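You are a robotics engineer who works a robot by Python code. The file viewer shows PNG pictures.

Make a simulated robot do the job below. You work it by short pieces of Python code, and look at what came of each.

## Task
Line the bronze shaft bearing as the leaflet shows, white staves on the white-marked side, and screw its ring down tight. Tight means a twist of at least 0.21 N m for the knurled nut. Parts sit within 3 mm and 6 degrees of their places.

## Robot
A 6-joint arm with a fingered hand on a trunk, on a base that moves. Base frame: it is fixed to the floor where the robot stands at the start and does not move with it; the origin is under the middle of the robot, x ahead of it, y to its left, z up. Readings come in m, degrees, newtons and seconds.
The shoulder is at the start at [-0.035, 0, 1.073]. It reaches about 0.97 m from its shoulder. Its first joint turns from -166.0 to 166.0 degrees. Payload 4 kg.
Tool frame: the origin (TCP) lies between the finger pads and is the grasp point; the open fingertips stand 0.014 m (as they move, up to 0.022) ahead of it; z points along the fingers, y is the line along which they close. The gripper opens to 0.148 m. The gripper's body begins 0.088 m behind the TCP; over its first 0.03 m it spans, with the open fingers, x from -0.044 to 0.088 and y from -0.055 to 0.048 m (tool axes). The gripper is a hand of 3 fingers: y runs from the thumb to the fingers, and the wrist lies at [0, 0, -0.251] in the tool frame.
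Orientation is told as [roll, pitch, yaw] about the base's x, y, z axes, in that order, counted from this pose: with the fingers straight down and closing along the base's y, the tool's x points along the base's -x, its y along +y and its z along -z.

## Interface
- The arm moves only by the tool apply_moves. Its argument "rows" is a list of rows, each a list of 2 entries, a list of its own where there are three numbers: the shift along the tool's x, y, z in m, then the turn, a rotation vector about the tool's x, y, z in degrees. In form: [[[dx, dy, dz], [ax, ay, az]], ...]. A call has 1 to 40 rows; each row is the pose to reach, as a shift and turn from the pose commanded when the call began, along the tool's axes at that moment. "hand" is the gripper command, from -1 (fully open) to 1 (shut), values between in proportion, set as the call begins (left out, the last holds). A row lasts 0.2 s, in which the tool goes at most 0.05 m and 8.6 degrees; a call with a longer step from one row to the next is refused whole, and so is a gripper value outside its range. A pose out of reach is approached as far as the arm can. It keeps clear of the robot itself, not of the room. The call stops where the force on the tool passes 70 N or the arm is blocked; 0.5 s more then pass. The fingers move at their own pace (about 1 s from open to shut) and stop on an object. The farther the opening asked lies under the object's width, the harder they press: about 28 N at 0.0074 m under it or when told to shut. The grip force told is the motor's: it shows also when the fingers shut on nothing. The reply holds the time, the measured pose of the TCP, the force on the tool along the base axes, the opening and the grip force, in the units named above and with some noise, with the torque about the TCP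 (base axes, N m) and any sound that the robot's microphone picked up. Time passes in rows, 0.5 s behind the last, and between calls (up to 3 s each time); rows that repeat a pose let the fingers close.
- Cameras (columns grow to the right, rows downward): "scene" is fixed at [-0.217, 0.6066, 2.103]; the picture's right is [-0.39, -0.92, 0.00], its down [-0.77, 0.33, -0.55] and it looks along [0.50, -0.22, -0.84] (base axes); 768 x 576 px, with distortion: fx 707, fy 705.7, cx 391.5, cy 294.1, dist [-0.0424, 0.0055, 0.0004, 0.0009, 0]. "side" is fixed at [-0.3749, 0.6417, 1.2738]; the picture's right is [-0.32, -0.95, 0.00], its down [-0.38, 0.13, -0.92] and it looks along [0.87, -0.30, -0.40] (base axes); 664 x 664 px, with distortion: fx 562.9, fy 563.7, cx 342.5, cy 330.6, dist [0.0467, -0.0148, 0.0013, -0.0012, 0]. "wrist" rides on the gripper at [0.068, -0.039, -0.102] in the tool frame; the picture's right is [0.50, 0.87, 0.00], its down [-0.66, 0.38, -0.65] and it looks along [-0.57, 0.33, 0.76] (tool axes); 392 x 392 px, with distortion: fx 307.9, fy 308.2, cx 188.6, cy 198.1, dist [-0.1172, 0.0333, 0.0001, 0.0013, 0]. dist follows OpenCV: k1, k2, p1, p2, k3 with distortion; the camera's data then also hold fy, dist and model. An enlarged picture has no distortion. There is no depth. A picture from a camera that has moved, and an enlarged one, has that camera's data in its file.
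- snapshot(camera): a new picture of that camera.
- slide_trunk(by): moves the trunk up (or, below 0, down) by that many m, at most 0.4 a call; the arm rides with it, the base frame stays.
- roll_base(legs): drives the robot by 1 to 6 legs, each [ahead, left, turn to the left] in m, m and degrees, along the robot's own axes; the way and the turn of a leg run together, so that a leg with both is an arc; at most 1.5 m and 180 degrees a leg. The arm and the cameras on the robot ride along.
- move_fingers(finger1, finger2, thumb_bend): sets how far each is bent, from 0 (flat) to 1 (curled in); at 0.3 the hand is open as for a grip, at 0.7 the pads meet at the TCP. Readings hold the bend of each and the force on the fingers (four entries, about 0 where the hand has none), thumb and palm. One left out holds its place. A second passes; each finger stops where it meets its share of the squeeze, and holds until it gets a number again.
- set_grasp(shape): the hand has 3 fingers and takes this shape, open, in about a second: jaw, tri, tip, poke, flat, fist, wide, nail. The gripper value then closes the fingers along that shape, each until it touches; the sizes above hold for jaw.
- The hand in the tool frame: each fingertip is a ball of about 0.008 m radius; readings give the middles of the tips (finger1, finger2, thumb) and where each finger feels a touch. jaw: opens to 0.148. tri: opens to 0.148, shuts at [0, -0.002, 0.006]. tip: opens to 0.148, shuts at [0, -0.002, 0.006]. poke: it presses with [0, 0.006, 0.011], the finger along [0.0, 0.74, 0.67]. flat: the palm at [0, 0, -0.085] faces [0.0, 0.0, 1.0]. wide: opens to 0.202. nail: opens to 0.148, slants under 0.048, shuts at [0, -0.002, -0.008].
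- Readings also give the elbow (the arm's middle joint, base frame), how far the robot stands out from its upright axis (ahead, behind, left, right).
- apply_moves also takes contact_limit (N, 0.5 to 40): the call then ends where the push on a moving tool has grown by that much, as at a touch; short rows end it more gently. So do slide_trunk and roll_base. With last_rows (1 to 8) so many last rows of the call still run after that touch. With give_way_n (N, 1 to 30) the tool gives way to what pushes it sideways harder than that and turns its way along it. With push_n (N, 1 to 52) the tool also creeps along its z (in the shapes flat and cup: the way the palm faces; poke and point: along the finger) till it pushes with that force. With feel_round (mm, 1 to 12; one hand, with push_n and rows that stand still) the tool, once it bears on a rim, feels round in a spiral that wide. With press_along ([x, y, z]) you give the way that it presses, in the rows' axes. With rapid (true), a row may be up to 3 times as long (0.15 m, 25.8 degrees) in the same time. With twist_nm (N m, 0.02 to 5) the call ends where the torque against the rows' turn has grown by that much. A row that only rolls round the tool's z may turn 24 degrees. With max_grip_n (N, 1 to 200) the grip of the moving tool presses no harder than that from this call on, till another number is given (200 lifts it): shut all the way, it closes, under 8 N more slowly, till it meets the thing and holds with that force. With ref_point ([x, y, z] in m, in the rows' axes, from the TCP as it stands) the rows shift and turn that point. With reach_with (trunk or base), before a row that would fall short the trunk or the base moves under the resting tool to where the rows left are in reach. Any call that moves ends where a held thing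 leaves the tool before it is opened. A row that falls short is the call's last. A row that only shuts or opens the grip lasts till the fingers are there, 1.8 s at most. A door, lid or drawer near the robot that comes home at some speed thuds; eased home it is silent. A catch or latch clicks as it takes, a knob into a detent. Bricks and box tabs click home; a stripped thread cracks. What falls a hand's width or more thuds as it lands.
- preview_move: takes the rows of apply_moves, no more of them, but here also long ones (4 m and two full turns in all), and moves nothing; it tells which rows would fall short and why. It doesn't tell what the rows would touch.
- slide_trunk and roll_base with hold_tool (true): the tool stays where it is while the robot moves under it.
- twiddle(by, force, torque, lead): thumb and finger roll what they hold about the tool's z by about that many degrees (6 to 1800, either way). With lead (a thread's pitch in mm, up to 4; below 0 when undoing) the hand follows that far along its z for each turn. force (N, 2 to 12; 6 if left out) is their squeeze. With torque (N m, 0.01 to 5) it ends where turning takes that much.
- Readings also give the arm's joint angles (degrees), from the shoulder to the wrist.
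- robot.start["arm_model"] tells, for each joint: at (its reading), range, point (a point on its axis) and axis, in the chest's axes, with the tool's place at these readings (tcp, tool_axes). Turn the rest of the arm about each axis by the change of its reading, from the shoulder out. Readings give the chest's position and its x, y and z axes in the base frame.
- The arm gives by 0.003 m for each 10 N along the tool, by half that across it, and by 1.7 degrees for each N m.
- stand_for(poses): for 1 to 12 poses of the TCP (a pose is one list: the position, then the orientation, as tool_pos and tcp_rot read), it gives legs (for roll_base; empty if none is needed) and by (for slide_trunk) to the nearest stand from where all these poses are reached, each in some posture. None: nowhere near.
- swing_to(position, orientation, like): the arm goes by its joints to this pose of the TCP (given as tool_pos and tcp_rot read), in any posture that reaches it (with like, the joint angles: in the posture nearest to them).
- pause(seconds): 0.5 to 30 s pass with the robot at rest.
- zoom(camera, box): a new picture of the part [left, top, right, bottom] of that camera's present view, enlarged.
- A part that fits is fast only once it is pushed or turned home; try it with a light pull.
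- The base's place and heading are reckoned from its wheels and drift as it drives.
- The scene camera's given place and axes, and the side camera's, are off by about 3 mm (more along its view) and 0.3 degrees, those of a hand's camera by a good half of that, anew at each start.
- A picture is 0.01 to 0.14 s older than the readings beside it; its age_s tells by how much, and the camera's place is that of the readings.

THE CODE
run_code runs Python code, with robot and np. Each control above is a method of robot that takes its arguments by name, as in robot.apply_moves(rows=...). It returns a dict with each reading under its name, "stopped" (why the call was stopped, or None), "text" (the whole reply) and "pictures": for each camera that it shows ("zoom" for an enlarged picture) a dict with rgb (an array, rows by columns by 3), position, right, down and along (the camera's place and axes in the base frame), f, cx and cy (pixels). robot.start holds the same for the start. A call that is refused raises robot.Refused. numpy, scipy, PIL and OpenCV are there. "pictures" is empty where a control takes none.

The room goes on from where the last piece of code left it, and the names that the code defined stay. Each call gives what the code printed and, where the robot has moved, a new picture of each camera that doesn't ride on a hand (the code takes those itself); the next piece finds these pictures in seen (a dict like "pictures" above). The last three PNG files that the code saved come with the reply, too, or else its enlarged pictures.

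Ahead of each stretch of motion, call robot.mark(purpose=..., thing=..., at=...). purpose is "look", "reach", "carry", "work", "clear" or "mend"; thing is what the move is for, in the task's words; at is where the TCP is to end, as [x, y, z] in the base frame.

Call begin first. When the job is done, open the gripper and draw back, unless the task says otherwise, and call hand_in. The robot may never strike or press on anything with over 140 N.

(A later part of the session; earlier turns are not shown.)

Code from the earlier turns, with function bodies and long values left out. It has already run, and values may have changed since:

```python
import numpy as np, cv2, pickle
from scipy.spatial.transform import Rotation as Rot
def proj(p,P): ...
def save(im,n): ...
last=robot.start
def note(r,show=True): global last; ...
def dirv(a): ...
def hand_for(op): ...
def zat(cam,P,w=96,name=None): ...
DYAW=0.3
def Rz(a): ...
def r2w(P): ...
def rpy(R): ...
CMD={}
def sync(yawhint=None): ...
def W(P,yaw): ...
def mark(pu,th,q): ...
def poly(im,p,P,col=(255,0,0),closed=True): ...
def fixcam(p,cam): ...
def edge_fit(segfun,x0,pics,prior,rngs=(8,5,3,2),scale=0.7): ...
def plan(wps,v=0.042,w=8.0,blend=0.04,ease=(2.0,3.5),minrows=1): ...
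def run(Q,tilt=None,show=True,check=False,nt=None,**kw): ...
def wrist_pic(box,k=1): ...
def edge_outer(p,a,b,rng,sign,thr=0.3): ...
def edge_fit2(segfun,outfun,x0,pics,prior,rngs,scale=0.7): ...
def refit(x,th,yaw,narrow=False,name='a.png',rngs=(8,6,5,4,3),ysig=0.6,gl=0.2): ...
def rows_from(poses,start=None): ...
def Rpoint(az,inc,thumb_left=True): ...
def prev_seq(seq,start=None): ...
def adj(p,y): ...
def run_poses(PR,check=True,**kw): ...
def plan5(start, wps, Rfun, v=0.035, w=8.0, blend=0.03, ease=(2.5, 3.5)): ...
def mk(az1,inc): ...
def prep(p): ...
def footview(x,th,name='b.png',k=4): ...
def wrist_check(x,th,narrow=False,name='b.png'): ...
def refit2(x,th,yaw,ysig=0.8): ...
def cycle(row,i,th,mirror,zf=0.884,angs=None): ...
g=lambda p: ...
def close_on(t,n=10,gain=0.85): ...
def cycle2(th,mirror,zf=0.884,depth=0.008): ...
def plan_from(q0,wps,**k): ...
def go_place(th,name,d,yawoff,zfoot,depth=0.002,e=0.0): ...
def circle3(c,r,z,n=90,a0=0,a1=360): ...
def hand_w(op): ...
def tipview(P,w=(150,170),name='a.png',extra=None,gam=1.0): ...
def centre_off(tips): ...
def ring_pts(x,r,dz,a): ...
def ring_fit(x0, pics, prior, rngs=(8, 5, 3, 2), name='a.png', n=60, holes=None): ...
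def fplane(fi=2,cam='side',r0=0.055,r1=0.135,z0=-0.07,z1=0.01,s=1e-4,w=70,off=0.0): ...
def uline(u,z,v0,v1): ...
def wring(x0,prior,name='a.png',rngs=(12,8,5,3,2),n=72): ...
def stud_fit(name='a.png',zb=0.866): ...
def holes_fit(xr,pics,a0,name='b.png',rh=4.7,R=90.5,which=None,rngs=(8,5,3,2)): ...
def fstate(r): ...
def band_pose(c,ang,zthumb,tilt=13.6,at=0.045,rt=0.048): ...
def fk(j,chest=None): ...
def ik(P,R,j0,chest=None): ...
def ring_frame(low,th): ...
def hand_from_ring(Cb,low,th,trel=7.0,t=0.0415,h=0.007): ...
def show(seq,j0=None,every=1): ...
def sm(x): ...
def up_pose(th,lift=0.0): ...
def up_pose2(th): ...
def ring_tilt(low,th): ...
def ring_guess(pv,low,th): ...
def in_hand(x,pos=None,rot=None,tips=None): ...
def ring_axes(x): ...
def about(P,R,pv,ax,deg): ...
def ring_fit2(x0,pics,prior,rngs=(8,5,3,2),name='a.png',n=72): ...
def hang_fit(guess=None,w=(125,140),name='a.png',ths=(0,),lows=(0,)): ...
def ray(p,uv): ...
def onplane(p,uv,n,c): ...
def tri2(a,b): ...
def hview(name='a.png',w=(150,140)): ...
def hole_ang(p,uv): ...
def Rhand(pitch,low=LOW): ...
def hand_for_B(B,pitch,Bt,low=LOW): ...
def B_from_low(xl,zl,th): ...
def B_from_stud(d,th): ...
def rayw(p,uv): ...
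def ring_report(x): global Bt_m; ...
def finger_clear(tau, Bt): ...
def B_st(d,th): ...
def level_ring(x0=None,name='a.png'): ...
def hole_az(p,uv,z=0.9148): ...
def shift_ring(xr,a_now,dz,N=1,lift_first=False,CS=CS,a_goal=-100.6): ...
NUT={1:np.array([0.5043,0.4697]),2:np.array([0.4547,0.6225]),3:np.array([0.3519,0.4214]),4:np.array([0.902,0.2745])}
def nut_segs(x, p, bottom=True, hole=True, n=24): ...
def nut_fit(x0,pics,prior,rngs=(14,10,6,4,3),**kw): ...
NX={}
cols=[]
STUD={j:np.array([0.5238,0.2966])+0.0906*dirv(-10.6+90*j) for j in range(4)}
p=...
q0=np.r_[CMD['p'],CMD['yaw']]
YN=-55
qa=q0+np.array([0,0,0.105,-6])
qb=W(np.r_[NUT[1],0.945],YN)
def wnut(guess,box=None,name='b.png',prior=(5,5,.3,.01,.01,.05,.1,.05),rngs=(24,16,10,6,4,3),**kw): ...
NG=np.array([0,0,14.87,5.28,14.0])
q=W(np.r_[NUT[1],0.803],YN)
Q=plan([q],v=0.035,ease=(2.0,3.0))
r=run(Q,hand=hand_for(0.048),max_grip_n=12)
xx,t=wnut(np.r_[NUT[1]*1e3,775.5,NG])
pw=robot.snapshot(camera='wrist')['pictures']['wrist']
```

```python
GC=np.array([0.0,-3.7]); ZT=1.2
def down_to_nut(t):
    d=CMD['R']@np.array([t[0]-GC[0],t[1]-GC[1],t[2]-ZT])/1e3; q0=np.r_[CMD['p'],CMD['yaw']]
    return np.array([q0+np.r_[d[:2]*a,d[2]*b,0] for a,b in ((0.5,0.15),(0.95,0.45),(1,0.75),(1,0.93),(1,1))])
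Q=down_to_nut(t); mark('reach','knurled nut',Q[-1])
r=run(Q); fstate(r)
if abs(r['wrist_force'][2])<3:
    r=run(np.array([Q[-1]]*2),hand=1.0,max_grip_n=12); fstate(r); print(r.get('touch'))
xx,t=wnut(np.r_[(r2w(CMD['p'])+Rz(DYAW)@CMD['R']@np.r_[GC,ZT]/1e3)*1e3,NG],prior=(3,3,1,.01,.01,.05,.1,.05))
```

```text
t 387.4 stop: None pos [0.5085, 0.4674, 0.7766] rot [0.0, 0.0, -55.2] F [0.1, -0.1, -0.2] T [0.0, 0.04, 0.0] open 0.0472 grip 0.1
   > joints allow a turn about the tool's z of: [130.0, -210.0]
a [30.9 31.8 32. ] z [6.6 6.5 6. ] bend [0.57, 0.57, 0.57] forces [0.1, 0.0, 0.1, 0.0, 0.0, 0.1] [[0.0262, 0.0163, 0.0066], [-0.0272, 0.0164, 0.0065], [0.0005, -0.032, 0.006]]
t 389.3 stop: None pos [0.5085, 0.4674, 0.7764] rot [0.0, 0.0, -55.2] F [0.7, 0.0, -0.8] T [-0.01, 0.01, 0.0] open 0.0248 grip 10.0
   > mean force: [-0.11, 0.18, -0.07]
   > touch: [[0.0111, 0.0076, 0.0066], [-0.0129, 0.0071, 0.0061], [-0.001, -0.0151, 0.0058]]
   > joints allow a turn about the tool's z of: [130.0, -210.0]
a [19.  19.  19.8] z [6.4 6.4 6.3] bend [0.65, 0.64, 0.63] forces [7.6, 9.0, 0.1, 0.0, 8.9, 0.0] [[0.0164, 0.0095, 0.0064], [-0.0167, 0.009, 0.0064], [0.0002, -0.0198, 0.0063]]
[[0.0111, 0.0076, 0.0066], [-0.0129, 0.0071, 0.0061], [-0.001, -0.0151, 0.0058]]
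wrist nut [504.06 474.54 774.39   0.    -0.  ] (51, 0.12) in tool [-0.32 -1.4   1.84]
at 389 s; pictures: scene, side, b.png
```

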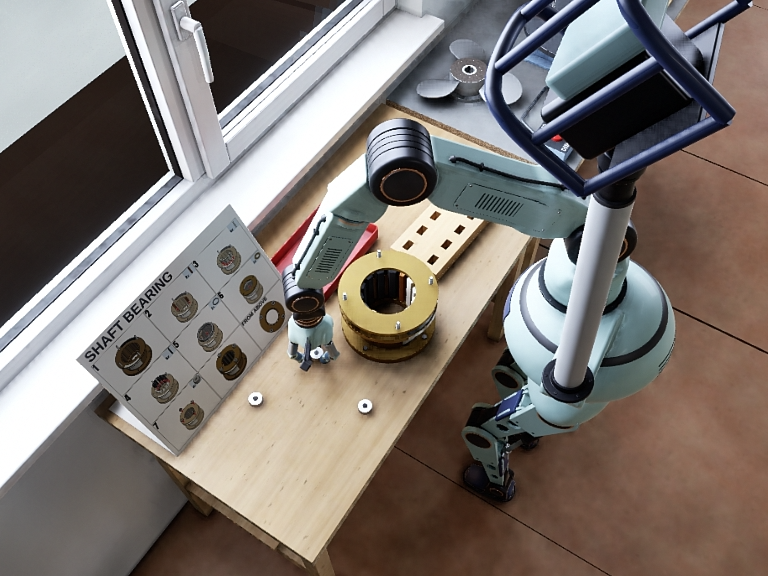

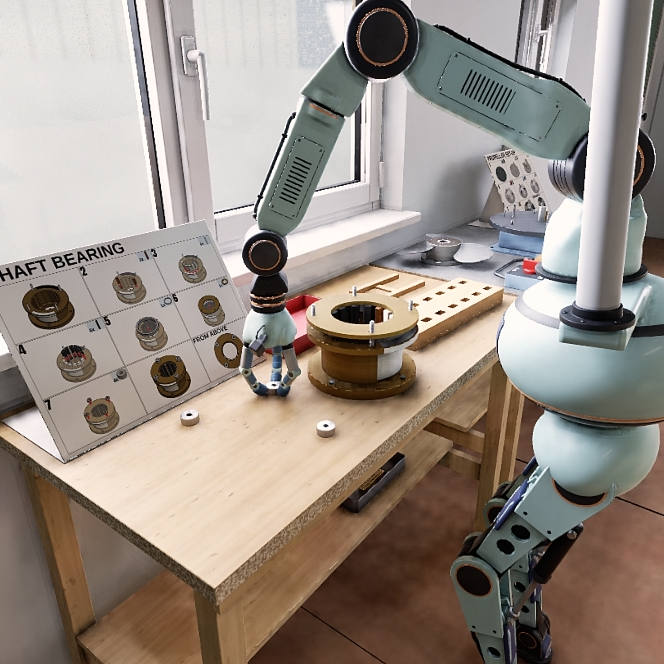

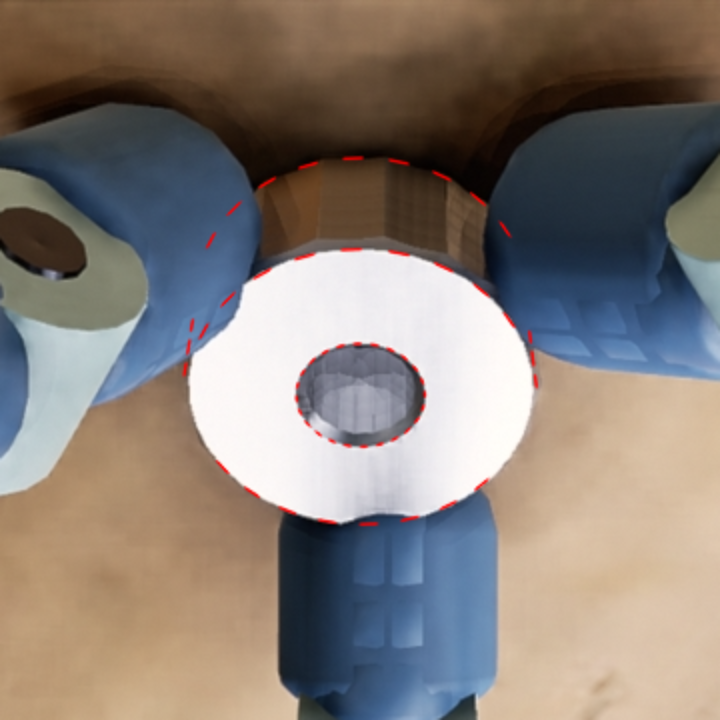

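```python
def stud_segs(c,zt,p,z0=0.889,rs=0.0039):
    v=np.array(p['position'])[:2]-c; v/=np.linalg.norm(v); s=np.array([-v[1],v[0]]); S=[]; zs=np.linspace(z0,zt-0.003,6)
    for sg in (-1,1):
        for a,b in zip(zs[:-1],zs[1:]): S.append([np.r_[c+sg*rs*s,a],np.r_[c+sg*rs*s,b]])
    return np.array(S)
def hover_meas(j,name='a.png',dz=0.0):
    g=np.r_[(r2w(CMD['p'])+Rz(DYAW)@CMD['R']@np.array([0,-0.7,1.8])/1e3)*1e3,NG]
    pics=[fixcam(zat(c,g[:3]/1e3-np.array([0,0,0.008]),56),c) for c in ('scene','side')]; best=[]
    for dx,dy in ((0,0),(2,-2),(-2,2),(2,2),(-2,-2)):
        g2=g.copy(); g2[:2]+=(dx,dy); xx,inf,ims=nut_fit(g2,pics,[3,3,1.5,2,2,.05,.05,.05]); best.append((inf[1]-0.004*inf[0],xx))
    xx,inf,ims=nut_fit(min(best,key=lambda b:b[0])[1],pics,[3,3,1.5,2,2,.05,.05,.05],rngs=(5,4,3))
    n=Rot.from_rotvec(np.radians([xx[3],xx[4],0])).as_matrix()[:,2]; bot=xx[:3]-14*n
    print('nut top',np.round(xx[:5],2),inf,'bottom',np.round(bot,2),'stud',np.round(STUD[j]*1e3,2),'offset',np.round(bot[:2]-STUD[j]*1e3,2))
    pw=wrist_pic([110,70,270,230],1); im=pw['rgb'].copy(); poly(im,pw,np.array([np.r_[STUD[j]+0.004*dirv(a),0.9062] for a in range(0,360,15)]),(0,255,0)); poly(im,pw,np.array([np.r_[STUD[j]+0.004*dirv(a),0.8872] for a in range(0,360,15)]),(0,255,0))
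    save(np.hstack([cv2.resize(i,(540,540)) for i in ims+[im]]),name); return xx,bot
q0=np.r_[CMD['p'],CMD['yaw']]; qh=W(np.r_[STUD[1]+np.array([-0.001,0.0015]),0.930],YN)
Q=plan([np.r_[q0[:2],0.945,q0[3]],qh+np.array([0,0,0.010,0]),qh],blend=[0.035,0.02],ease=(2.0,3.5)); print(len(Q)); print(np.round(Q,3))
mark('carry','knurled nut',W(np.r_[STUD[1],0.921],YN))
r=run(np.vstack([Q,Q[-1:]]),check=True); fstate(r)
xx,bot=hover_meas(1)
```

```text
10
[[  0.51    0.468   0.78  -55.3  ]
 [  0.51    0.468   0.804 -55.3  ]
 [  0.51    0.468   0.843 -55.3  ]
 [  0.51    0.468   0.882 -55.3  ]
 [  0.51    0.467   0.921 -55.3  ]
 [  0.52    0.442   0.943 -55.3  ]
 [  0.534   0.406   0.941 -55.3  ]
 [  0.542   0.385   0.938 -55.3  ]
 [  0.544   0.38    0.931 -55.3  ]
 [  0.544   0.38    0.93  -55.3  ]]
t 391.9 stop: None pos [0.5423, 0.3793, 0.9309] rot [0.0, 0.0, -55.2] F [0.2, -0.6, -0.1] T [-0.03, 0.01, 0.01] open 0.0239 grip 11.6
   > touch: [[0.011, 0.0068, 0.007], [-0.0127, 0.0071, 0.0057], [-0.0005, -0.0155, 0.0054]]
   > joints allow a turn about the tool's z of: [140.0, -200.0]
a [18.1 19.  19.8] z [4.7 6.4 6.3] bend [0.65, 0.64, 0.63] forces [9.8, 11.8, 0.0, 0.0, 11.2, 0.0] [[0.0158, 0.0089, 0.0047], [-0.0167, 0.009, 0.0064], [0.0002, -0.0198, 0.0063]]
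nut top [540.35 383.1  929.62   1.24  -0.05] (86, 0.26) bottom [540.36 383.4  915.62] stud [540.47 385.65] offset [-0.11 -2.25]
at 392 s; pictures: scene, side, a.png
```

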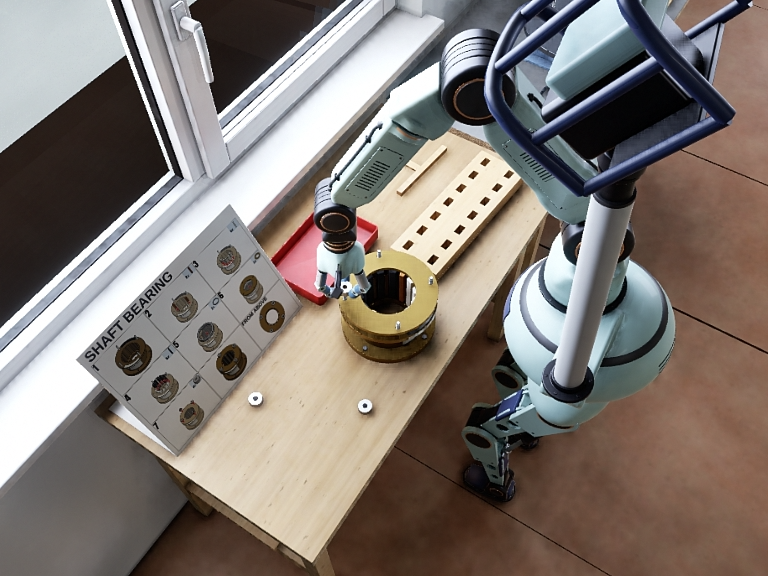

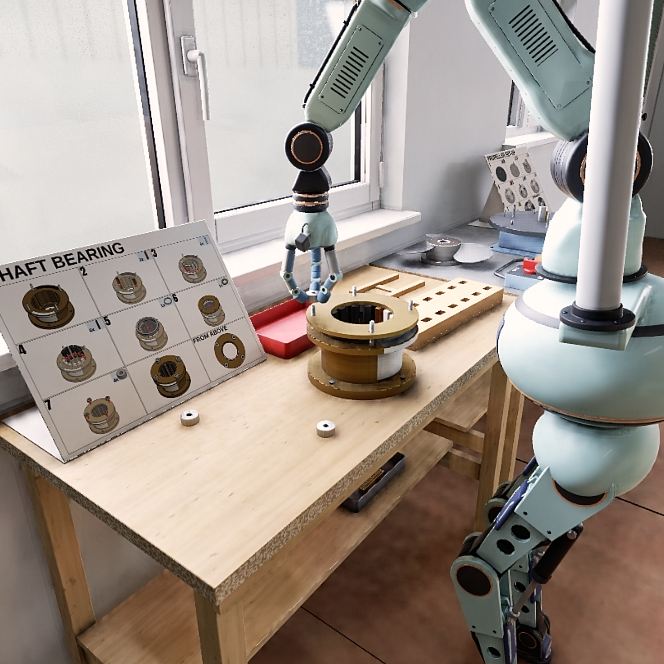

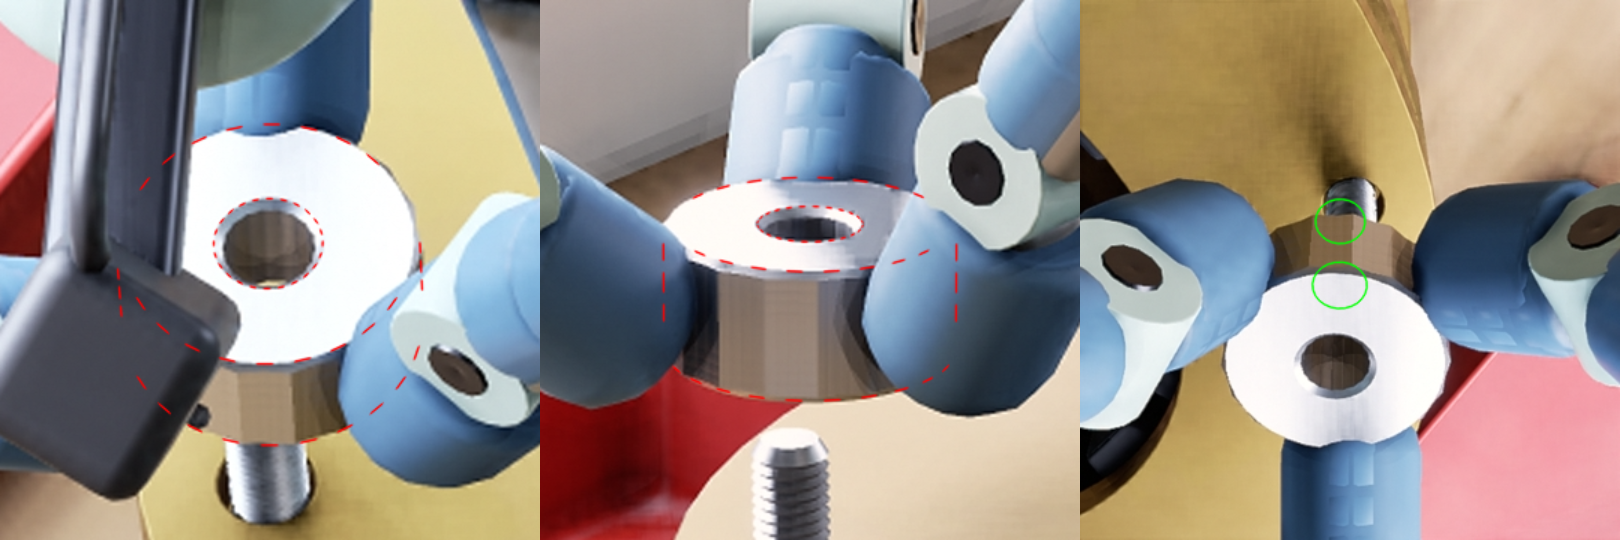

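```python
def lower_on(off,gap,extra=7.0,lim=3):
    q0=np.r_[CMD['p'],CMD['yaw']]; d=-np.array(off)/1e3
    zs=[gap*0.3,gap*0.6]+list(np.arange(gap*0.6+1.6,gap+extra+0.1,1.6))
    return np.array([q0+np.r_[d*(0.7 if i==0 else 1),-z/1e3,0] for i,z in enumerate(zs)])
z_h=CMD['p'][2]; Q=lower_on([-0.05,-2.4],8.6)
r=run(Q,contact_limit=3); fstate(r); print('sunk',(z_h-CMD['p'][2])*1e3)
xx,bot=hover_meas(1)
```

```text
t 393.9 stop: None pos [0.5421, 0.3807, 0.9157] rot [0.0, 0.0, -55.2] F [-0.3, -0.2, -0.4] T [0.02, 0.01, -0.01] open 0.0238 grip 12.3
   > touch: [[0.0096, 0.007, 0.0064], [-0.0127, 0.0078, 0.0065], [-0.0007, -0.0148, 0.0065]]
   > joints allow a turn about the tool's z of: [140.0, -200.0]
a [18.1 21.1 19.8] z [4.7 4.9 6.3] bend [0.65, 0.63, 0.63] forces [10.0, 12.4, 0.1, 0.0, 11.9, 0.0] [[0.0158, 0.0089, 0.0047], [-0.0182, 0.0107, 0.0049], [0.0002, -0.0198, 0.0063]]
sunk 14.759999999999994
nut top [541.02 384.92 914.62   1.21   0.05] (88, 0.39) bottom [541.   385.22 900.62] stud [540.47 385.65] offset [ 0.54 -0.44]
at 394 s; pictures: scene, side, a.png
```

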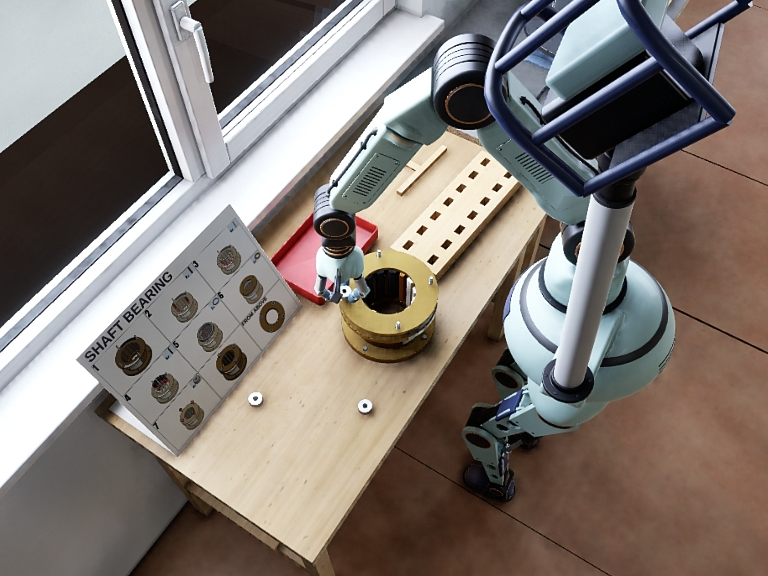

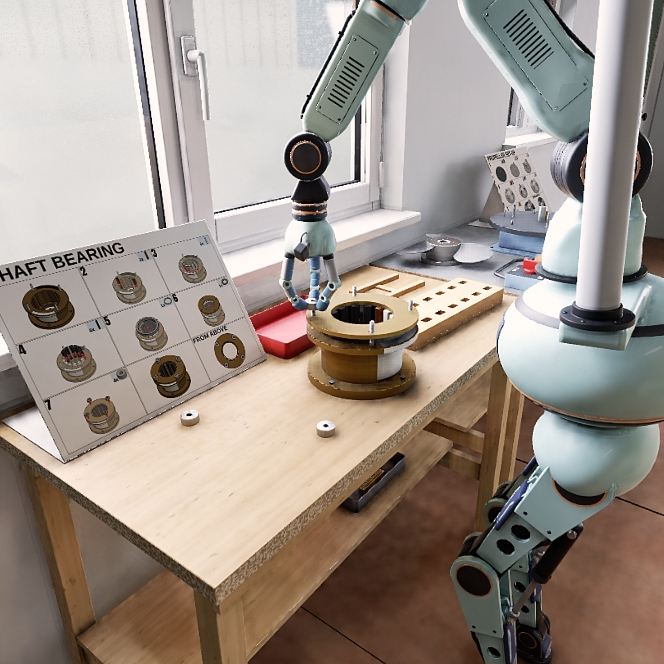

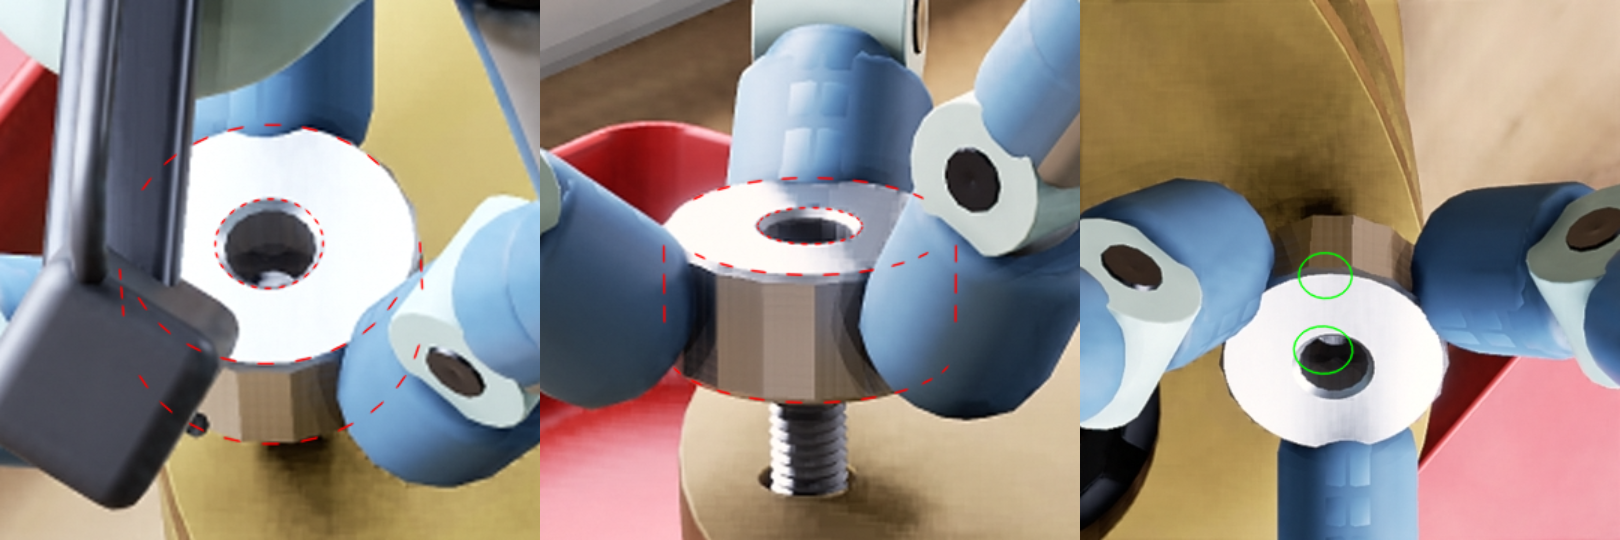

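```python
q0=np.r_[CMD['p'],CMD['yaw']]; Q=np.array([q0+np.array([-0.0003,0.0003,-z/1e3,0]) for z in np.arange(1.5,13.6,1.5)])
r=run(Q,contact_limit=3); fstate(r); print('sunk',(z_h-CMD['p'][2])*1e3)
xx,bot=hover_meas(1)
```

```text
t 395.8 stop: stopped in row 7: the force on the tool changed by as much as was asked; the commanded pose now lies on the row's line, as far along as the tool got pos [0.5415, 0.3811, 0.907] rot [-0.1, -0.1, -55.2] F [-2.1, 1.3, -1.3] T [-0.04, 0.01, -0.01] open 0.0238 grip 11.5
   > touch: [[0.011, 0.0069, 0.0065], [-0.0133, 0.006, 0.0063], [-0.0014, -0.0144, 0.0054]]
   > joints allow a turn about the tool's z of: [140.0, -200.0]
   > stopped in row 7: the force on the tool changed by as much as was asked; the commanded pose now lies on the row's line, as far along as the tool got
a [18.5 21.1 19.8] z [5.7 4.9 6.3] bend [0.65, 0.64, 0.63] forces [9.6, 12.5, 0.0, 0.1, 12.3, 0.1] [[0.0162, 0.0089, 0.0057], [-0.0182, 0.0107, 0.0049], [0.0002, -0.0198, 0.0063]]
sunk 22.99489381638331
nut top [540.13 385.62 906.2    0.02  -0.07] (89, 0.32) bottom [540.15 385.62 892.2 ] stud [540.47 385.65] offset [-0.32 -0.03]
at 396 s; pictures: scene, side, a.png
```

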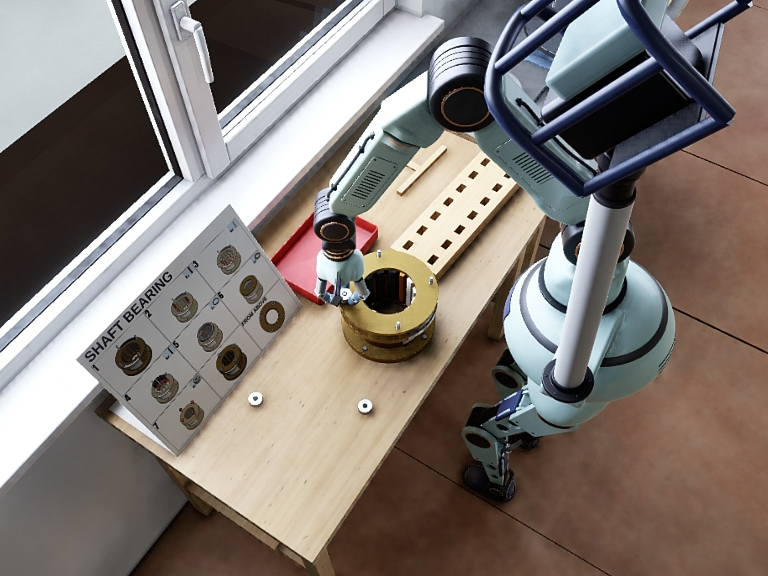

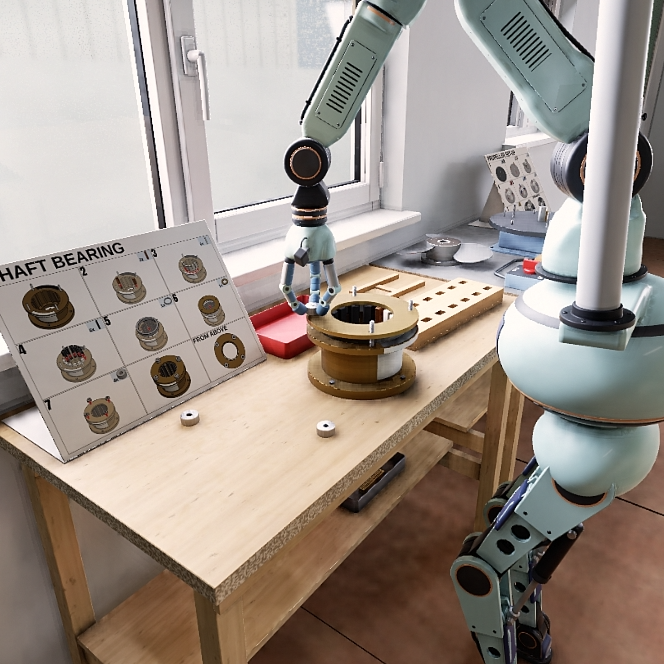

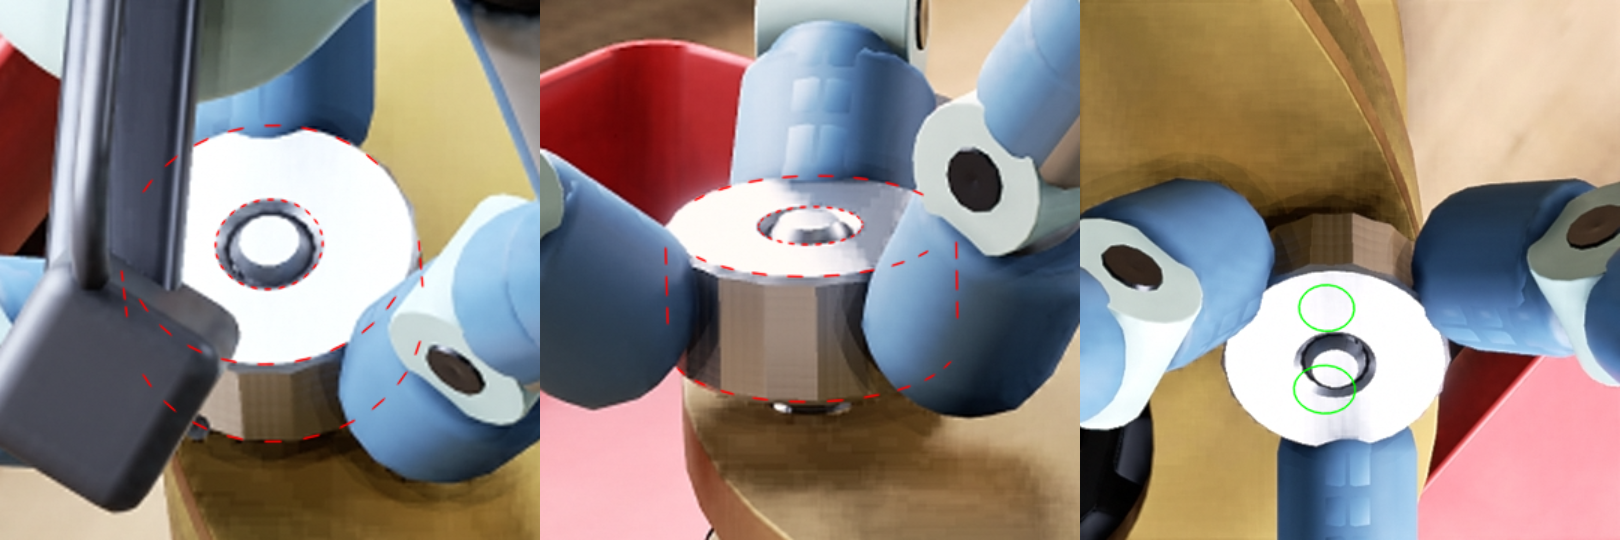

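```python
STUD={j:np.array([0.5235,0.2966])+0.0906*dirv(-10.6+90*j) for j in range(4)}
mark('work','knurled nut',CMD['p']-np.array([0,0,0.005]))
r=note(robot.twiddle(by=1800,lead=1.25,torque=0.30,force=8)); sync(); fstate(r); print(r['text'][-600:]); print(CMD['p'],CMD['yaw'])
def seat_meas(j,z=901.2,name='a.png'):
    g=np.r_[STUD[j]*1e3,z,NG]; pics=[fixcam(zat(c,g[:3]/1e3-np.array([0,0,0.006]),56),c) for c in ('scene','side')]; best=[]
    for dz in (0,1.5,3,5):
        g2=g.copy(); g2[2]+=dz; xx,inf,ims=nut_fit(g2,pics,[.3,.3,2,.3,.3,.05,.05,.05]); best.append((inf[1]-0.004*inf[0],xx))
    xx,inf,ims=nut_fit(min(best,key=lambda b:b[0])[1],pics,[.3,.3,2,.3,.3,.05,.05,.05],rngs=(5,4,3)); print('nut on stud',j,np.round(xx[:5],2),inf,'gap to ring %.2f'%(xx[2]-14-887.15))
    save(np.hstack([cv2.resize(i,(600,600)) for i in ims]),name); return xx
xx=seat_meas(1)
```

```text
t 455.7 stop: None pos [0.5427, 0.378, 0.9012] rot [-0.6, -0.2, -176.3] F [0.5, -0.1, 0.6] T [-0.06, -0.02, 0.01] open 0.0322 grip 0.1
   > mean force: [0.02, 0.02, 0.47]
   > touch: [[0.0199, 0.0141, 0.015], -, -]
   > fingers rolled: 1020.0
   > strokes: 7
a [24.3 24.1 25.5] z [6.3 5.9 6.2] bend [0.61, 0.61, 0.61] forces [0.6, 0.0, 0.1, 0.1, 0.0, 0.0] [[0.0209, 0.0123, 0.0063], [-0.0211, 0.0116, 0.0059], [0.0002, -0.0255, 0.0062]]
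shape: tip
bend: [0.61, 0.61, 0.61]
finger forces: [0.6, 0.0, 0.1, 0.1, 0.0, 0.0]
fingertips: [[0.0209, 0.0123, 0.0063], [-0.0211, 0.0116, 0.0059], [0.0002, -0.0255, 0.0062]]
touch: [[0.0199, 0.0141, 0.015], -, -]
joint angles: [-25.6, 30.8, 0.0, 116.3, -4.0, 27.9, 153.3]
elbow: [0.4673, 0.1936, 1.4378]
trunk travel left (down, up): [-0.304, 0.013]
robot x, y, heading: [0.3554, -0.0142, 38.0]
stands out: [0.498, 0.26, 0.335, 0.26]
chest position: [0.3224, -0.0393, 1.1592]
chest axes: [[0.7839, 0.6139, -0.0924], [-0.6166, 0.7873, 0.0], [0.0728, 0.0569, 0.9957]]
fingers rolled: 1020.0
strokes: 7
[0.5433 0.379  0.9018] -176.26998147823352
nut on stud 1 [540.2  385.58 902.62  -0.04  -0.01] (106, 0.34) gap to ring 1.47
at 456 s; pictures: scene, side, a.png
```

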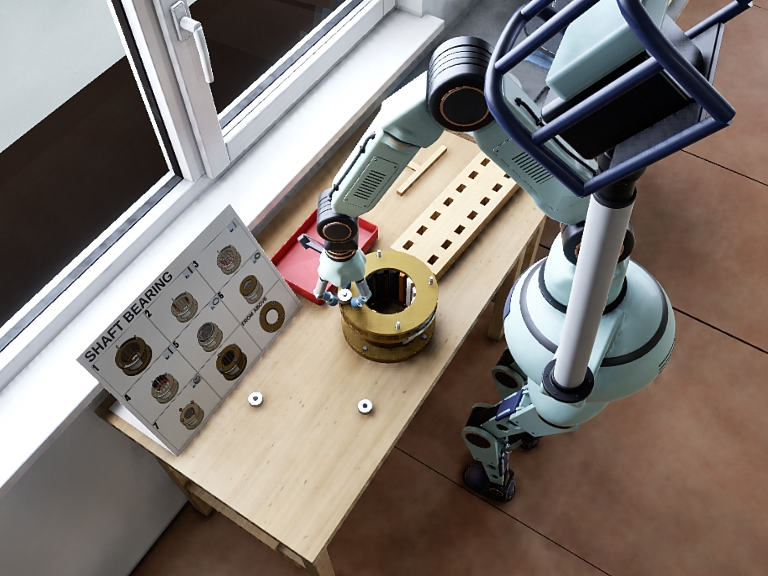

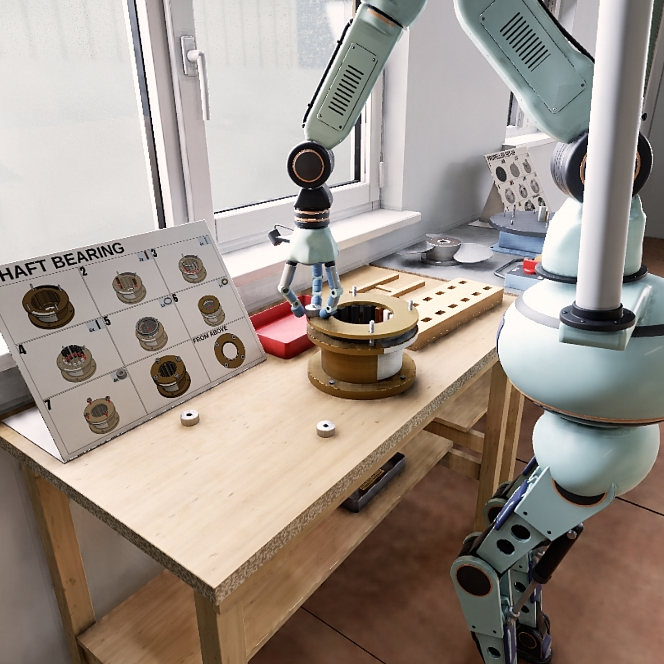

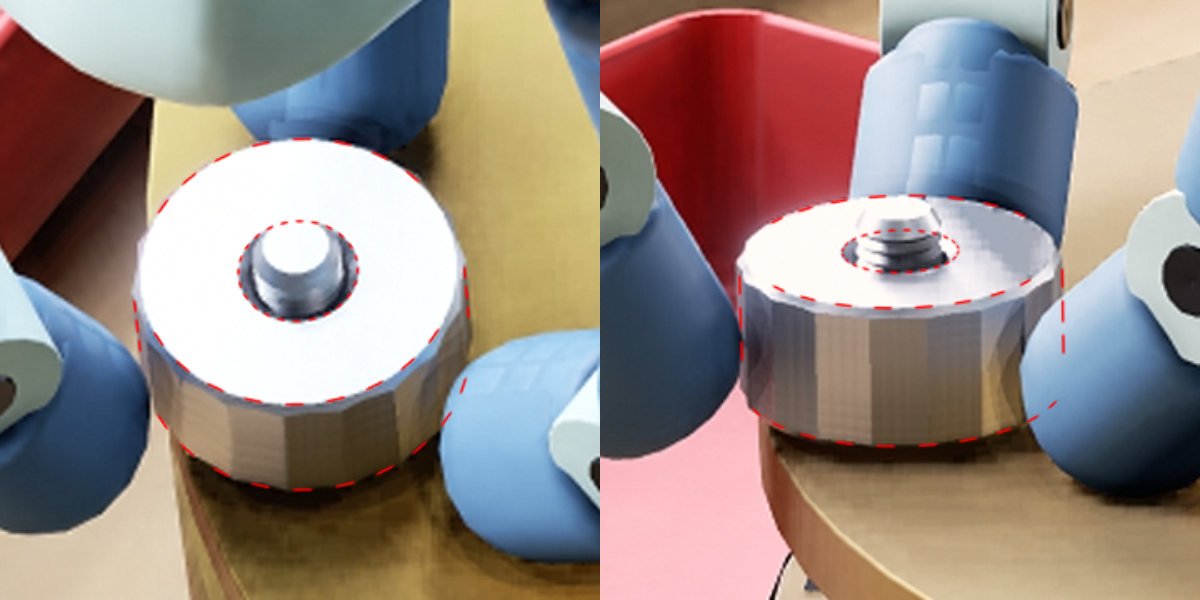

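```python
print(rpy(CMD['R']),CMD['p'])
xx,t=wnut(np.r_[STUD[1]*1e3+np.array([-0.5,1.5]),902.6,NG],prior=(3,3,1,.01,.01,.05,.1,.05))
```

```text
[  -0.4867   -0.2093 -176.27  ] [0.5433 0.379  0.9018]
wrist nut [540.66 387.57 901.82  -0.    -0.  ] (53, 0.3) in tool [ 1.58 -1.03  0.54]
at 456 s; pictures: b.png
```

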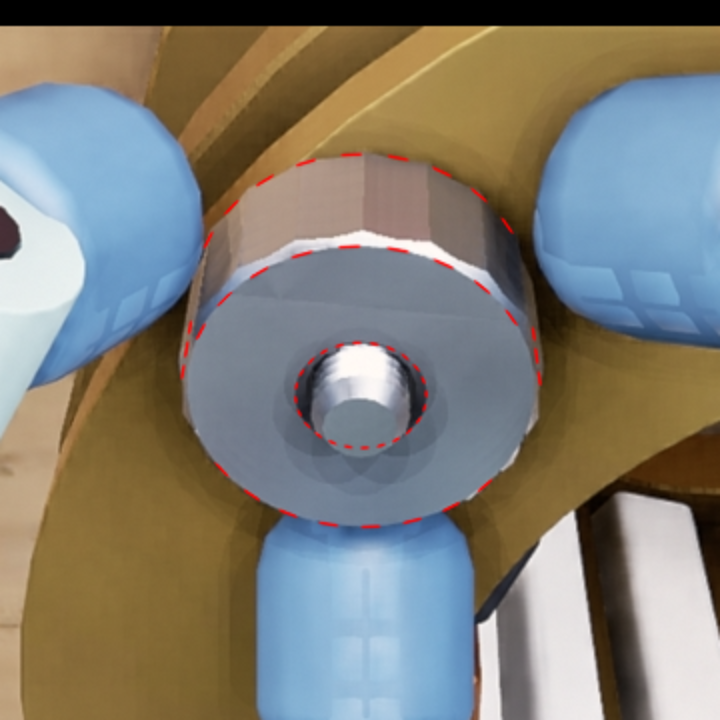

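```python
def roll(deg,dz=0.0,step=23.5,lead_in=0,ease=True,**kw):
    # pure roll about the tool's z (positive = tightening), with a shift dz along it
    n=int(np.ceil(abs(deg)/step))
    sp=np.ones(n)
    if ease and n>=3:
        n=int(np.ceil(abs(deg)/step+0.9)); sp=np.ones(n); sp[0]=sp[-1]=0.55
    f=np.cumsum(sp)/sp.sum()
    rows=[[[0,0,0],[0,0,0]]]*lead_in+[[[0,0,float(dz*u)],[0,0,float(deg*u)]] for u in f]
    j6=last['joint angles'][6]; r=note(robot.apply_moves(rows=rows,**kw)); y=CMD['yaw']-(r['joint angles'][6]-j6); sync(y); return r
print(robot.preview_move(rows=[[[0,0,-0.0002*i],[0,0,-23.5*i]] for i in range(1,14)])['text'].split('\n')[0])
mark('work','knurled nut',CMD['p']+np.array([0,0,0.001]))
r=roll(-305,dz=-0.0024,hand=hand_for(0.040)); fstate(r); print(r['joint angles'],CMD['p'],CMD['yaw'])
r=roll(305,dz=0.0009,lead_in=1,hand=1.0,max_grip_n=14,twist_nm=0.15); fstate(r); print(r['joint angles'],CMD['p'],CMD['yaw'])
xx=seat_meas(1)
```

```text
every row is in reach
t 458.9 stop: None pos [0.5415, 0.3782, 0.9038] rot [0.0, -0.6, 128.9] F [-0.3, -0.8, -0.1] T [0.07, 0.03, -0.01] open 0.039 grip 0.1
   > joints allow a turn about the tool's z of: [320.0, -20.0]
a [27.1 28.2 27.6] z [6.4 5.4 6.2] bend [0.59, 0.59, 0.59] forces [0.0, 0.0, 0.0, 0.1, 0.0, 0.0] [[0.0236, 0.0134, 0.0064], [-0.0247, 0.0137, 0.0054], [0.0001, -0.0276, 0.0062]]
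[-25.5, 30.5, 0.0, 116.4, -3.5, 28.1, -152.3] [0.5434 0.3788 0.904 ] 128.7317642737236
t 462.8 stop: None pos [0.544, 0.3793, 0.9024] rot [-0.7, -0.2, -176.5] F [3.4, -0.5, -0.7] T [-0.03, -0.02, 0.04] open 0.023 grip 14.5
   > touch: [[0.0107, 0.007, 0.0059], [-0.0125, 0.0071, 0.0057], [0.0007, -0.0148, 0.0057]]
   > joints allow a turn about the tool's z of: [20.0, -320.0]
a [18.6 20.3 19.5] z [5.9 5.8 5.2] bend [0.65, 0.63, 0.63] forces [12.3, 13.9, 0.0, 0.0, 13.2, 0.0] [[0.0157, 0.0099, 0.0059], [-0.0177, 0.0099, 0.0058], [0.0002, -0.0195, 0.0052]]
[-25.5, 30.7, 0.0, 116.3, -3.8, 27.9, 153.2] [0.5428 0.3792 0.9029] -176.2782128877677
nut on stud 1 [540.19 385.57 901.58  -0.22  -0.12] (94, 0.32) gap to ring 0.43
at 463 s; pictures: scene, side, a.png
```

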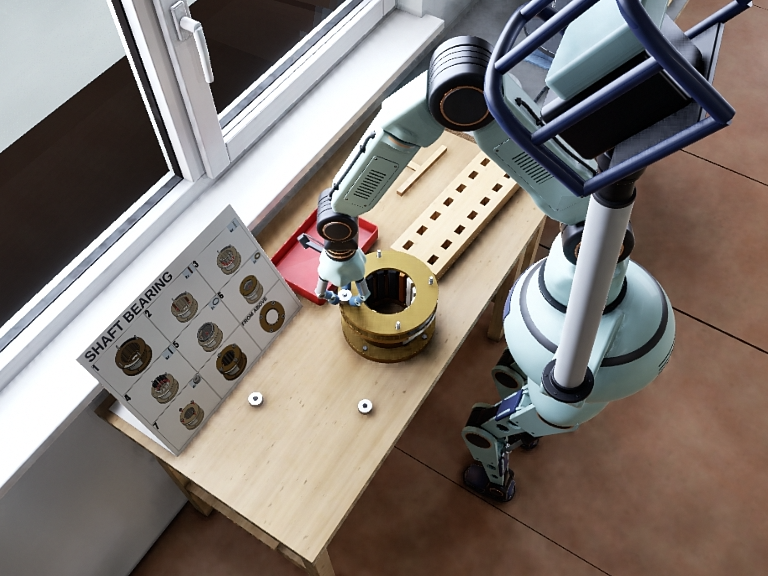

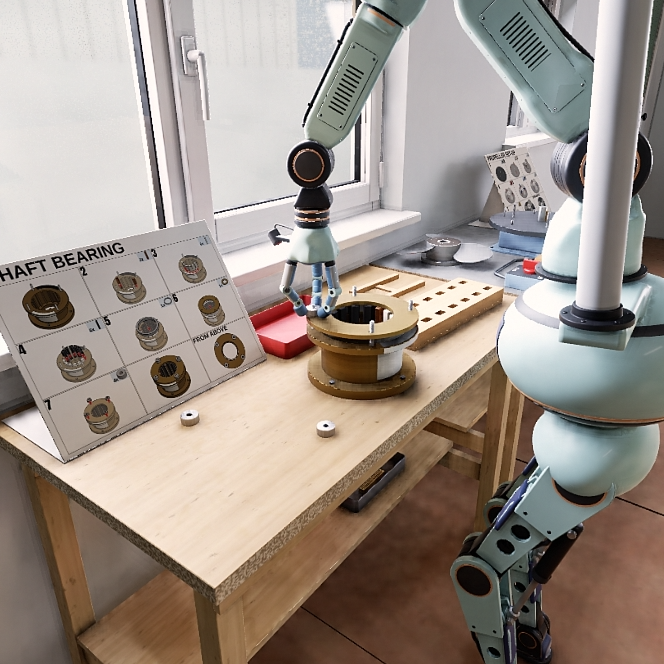

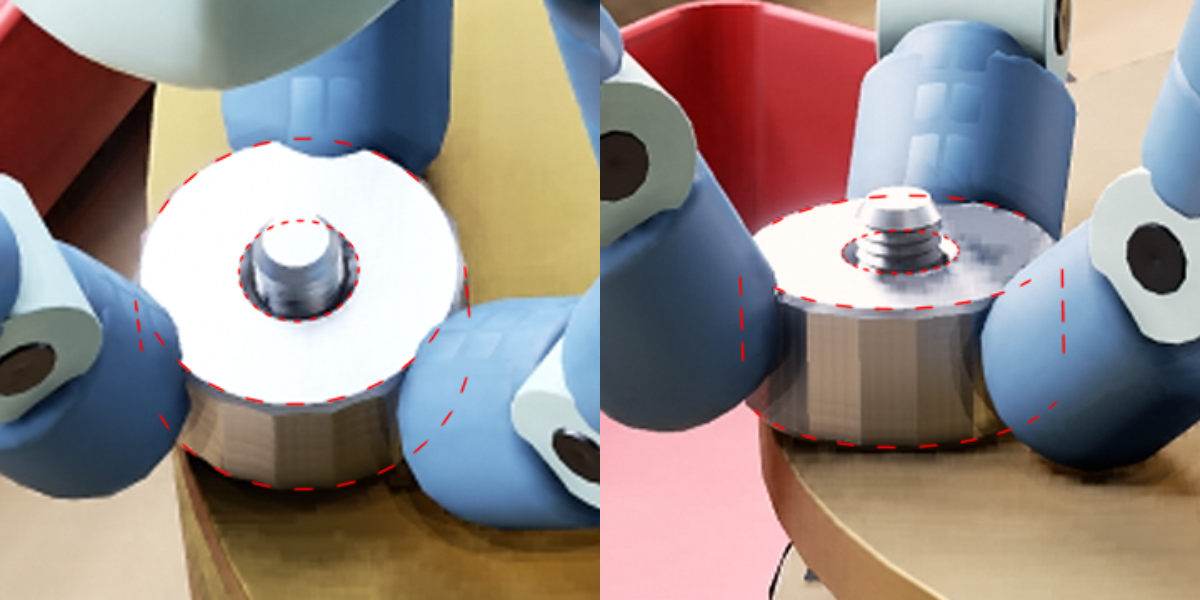

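```python
def tighten(fast,total,tq=0.28,slow=7.0,grip=26):
    A=list(np.linspace(0,fast,int(np.ceil(fast/20))+1)[1:]) if fast>0 else []
    A+=list(np.arange(fast+slow,total+0.1,slow)); A=A[:39]
    rows=[[[0,0,0],[0,0,0]]]+[[[0,0,float(0.00125*min(a,fast+30)/360)],[0,0,float(a)]] for a in A]
    j6=last['joint angles'][6]; r=note(robot.apply_moves(rows=rows,hand=1.0,max_grip_n=grip,twist_nm=tq)); d=r['joint angles'][6]-j6; sync(CMD['yaw']-d); print('turned %.1f'%d); return r
r=roll(-260,dz=0.0,lead_in=1,hand=hand_for(0.038)); print(r['joint angles'][6])
r=tighten(80,270); fstate(r); print(r['joint angles'][6])
r=note(robot.pause(seconds=0.5))
xx=seat_meas(1)
```

```text
t 466.5 stop: None pos [0.5428, 0.3796, 0.9035] rot [0.4, -0.4, 83.8] F [0.2, -0.6, 0.1] T [0.03, -0.01, 0.02] open 0.0381 grip 0.1
   > joints allow a turn about the tool's z of: [280.0, -60.0]
-106.7
t 474.3 stop: stopped in row 29: the torque grew by the amount asked; the commanded pose is now the measured one pos [0.5435, 0.3812, 0.9014] rot [-0.4, 0.0, -154.0] F [0.6, 0.0, 0.3] T [-0.07, 0.06, 0.17] open 0.0226 grip 26.2
   > touch: [[0.0099, 0.0069, 0.0049], [-0.0139, 0.0095, 0.0063], [-0.0014, -0.0129, 0.0053]]
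   > joints allow a turn about the tool's z of: [40.0, -300.0]
   > stopped in row 29: the torque grew by the amount asked; the commanded pose is now the measured one
turned 238.0
a [17.7 20.7 18.1] z [5.3 6.  5.3] bend [0.66, 0.63, 0.64] forces [22.1, 29.9, 0.0, 0.0, 21.1, 0.1] [[0.0152, 0.009, 0.0053], [-0.0182, 0.0099, 0.006], [0.0005, -0.0181, 0.0053]]
131.3
t 474.8 stop: None pos [0.5436, 0.3813, 0.9014] rot [-0.4, 0.0, -153.9] F [1.3, 0.6, -0.5] T [-0.02, 0.02, 0.19] open 0.0226 grip 26.1
   > mean force: [0.88, 0.97, -0.16]
   > touch: [[0.0103, 0.0082, 0.0049], [-0.0141, 0.0074, 0.0059], [-0.0013, -0.0133, 0.0049]]
nut on stud 1 [540.15 385.62 900.82  -0.02  -0.03] (90, 0.3) gap to ring -0.33
at 475 s; pictures: scene, side, a.png
```

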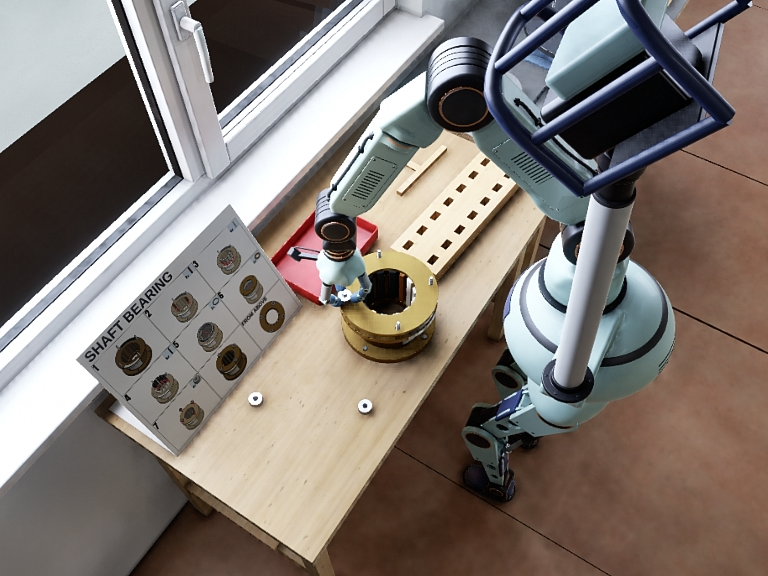

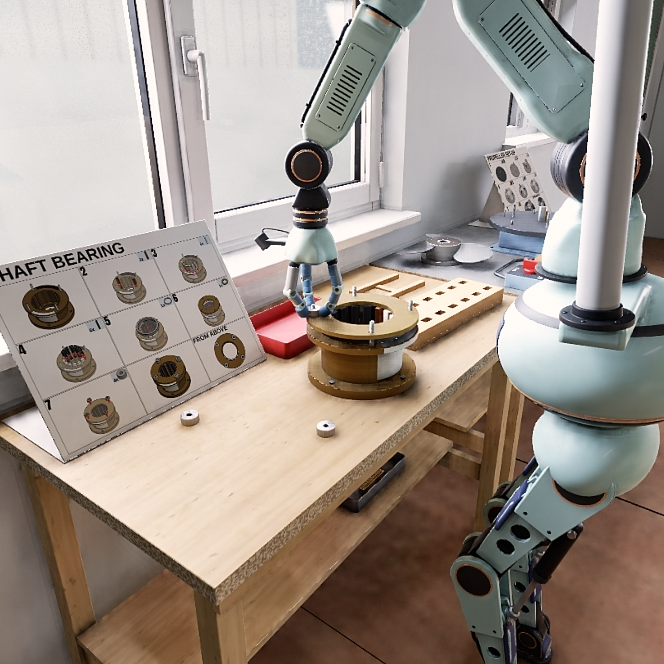

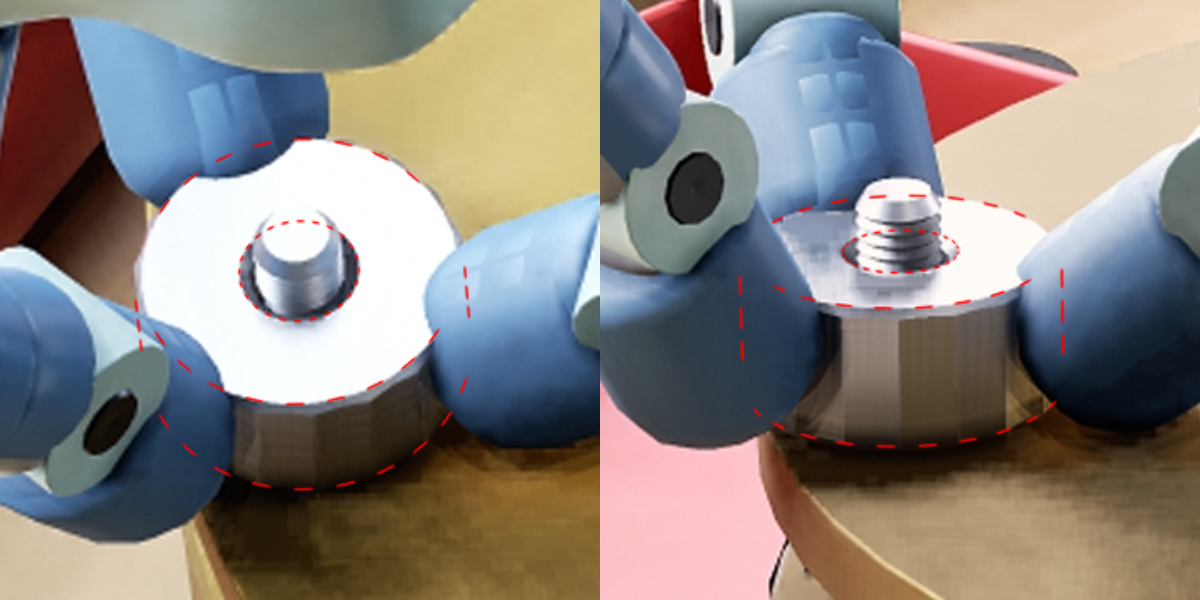

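```python
print(CMD['p'])
def nudge(deg,step=2.5,tq=0.17):
    rows=[[[0,0,0],[0,0,float(a)]] for a in np.arange(step,deg+0.1,step)]
    j6=last['joint angles'][6]; r=note(robot.apply_moves(rows=rows,twist_nm=tq)); d=r['joint angles'][6]-j6; sync(CMD['yaw']-d); print('turned %.1f'%d); return r
r=nudge(20); fstate(r)
xx=seat_meas(1,z=900.8)
```

```text
[0.5443 0.3808 0.9023]
t 477.0 stop: stopped in row 6: the torque grew by the amount asked; the commanded pose is now the measured one pos [0.5438, 0.3811, 0.9013] rot [-0.4, -0.3, -164.5] F [1.8, -0.5, 0.1] T [-0.02, 0.01, 0.29] open 0.0226 grip 25.9
   > touch: [[0.0103, 0.0079, 0.0053], [-0.0137, 0.008, 0.0057], [-0.0013, -0.0126, 0.0042]]
   > joints allow a turn about the tool's z of: [30.0, -310.0]
   > stopped in row 6: the torque grew by the amount asked; the commanded pose is now the measured one
turned 10.2
a [17.7 21.4 18.1] z [5.3 5.5 5.3] bend [0.65, 0.63, 0.64] forces [23.3, 29.3, 0.0, 0.1, 19.0, 0.0] [[0.0152, 0.009, 0.0053], [-0.0183, 0.011, 0.0055], [0.0005, -0.0181, 0.0053]]
nut on stud 1 [540.17 385.62 900.78  -0.    -0.03] (88, 0.29) gap to ring -0.37
at 477 s; pictures: scene, side, a.png
```

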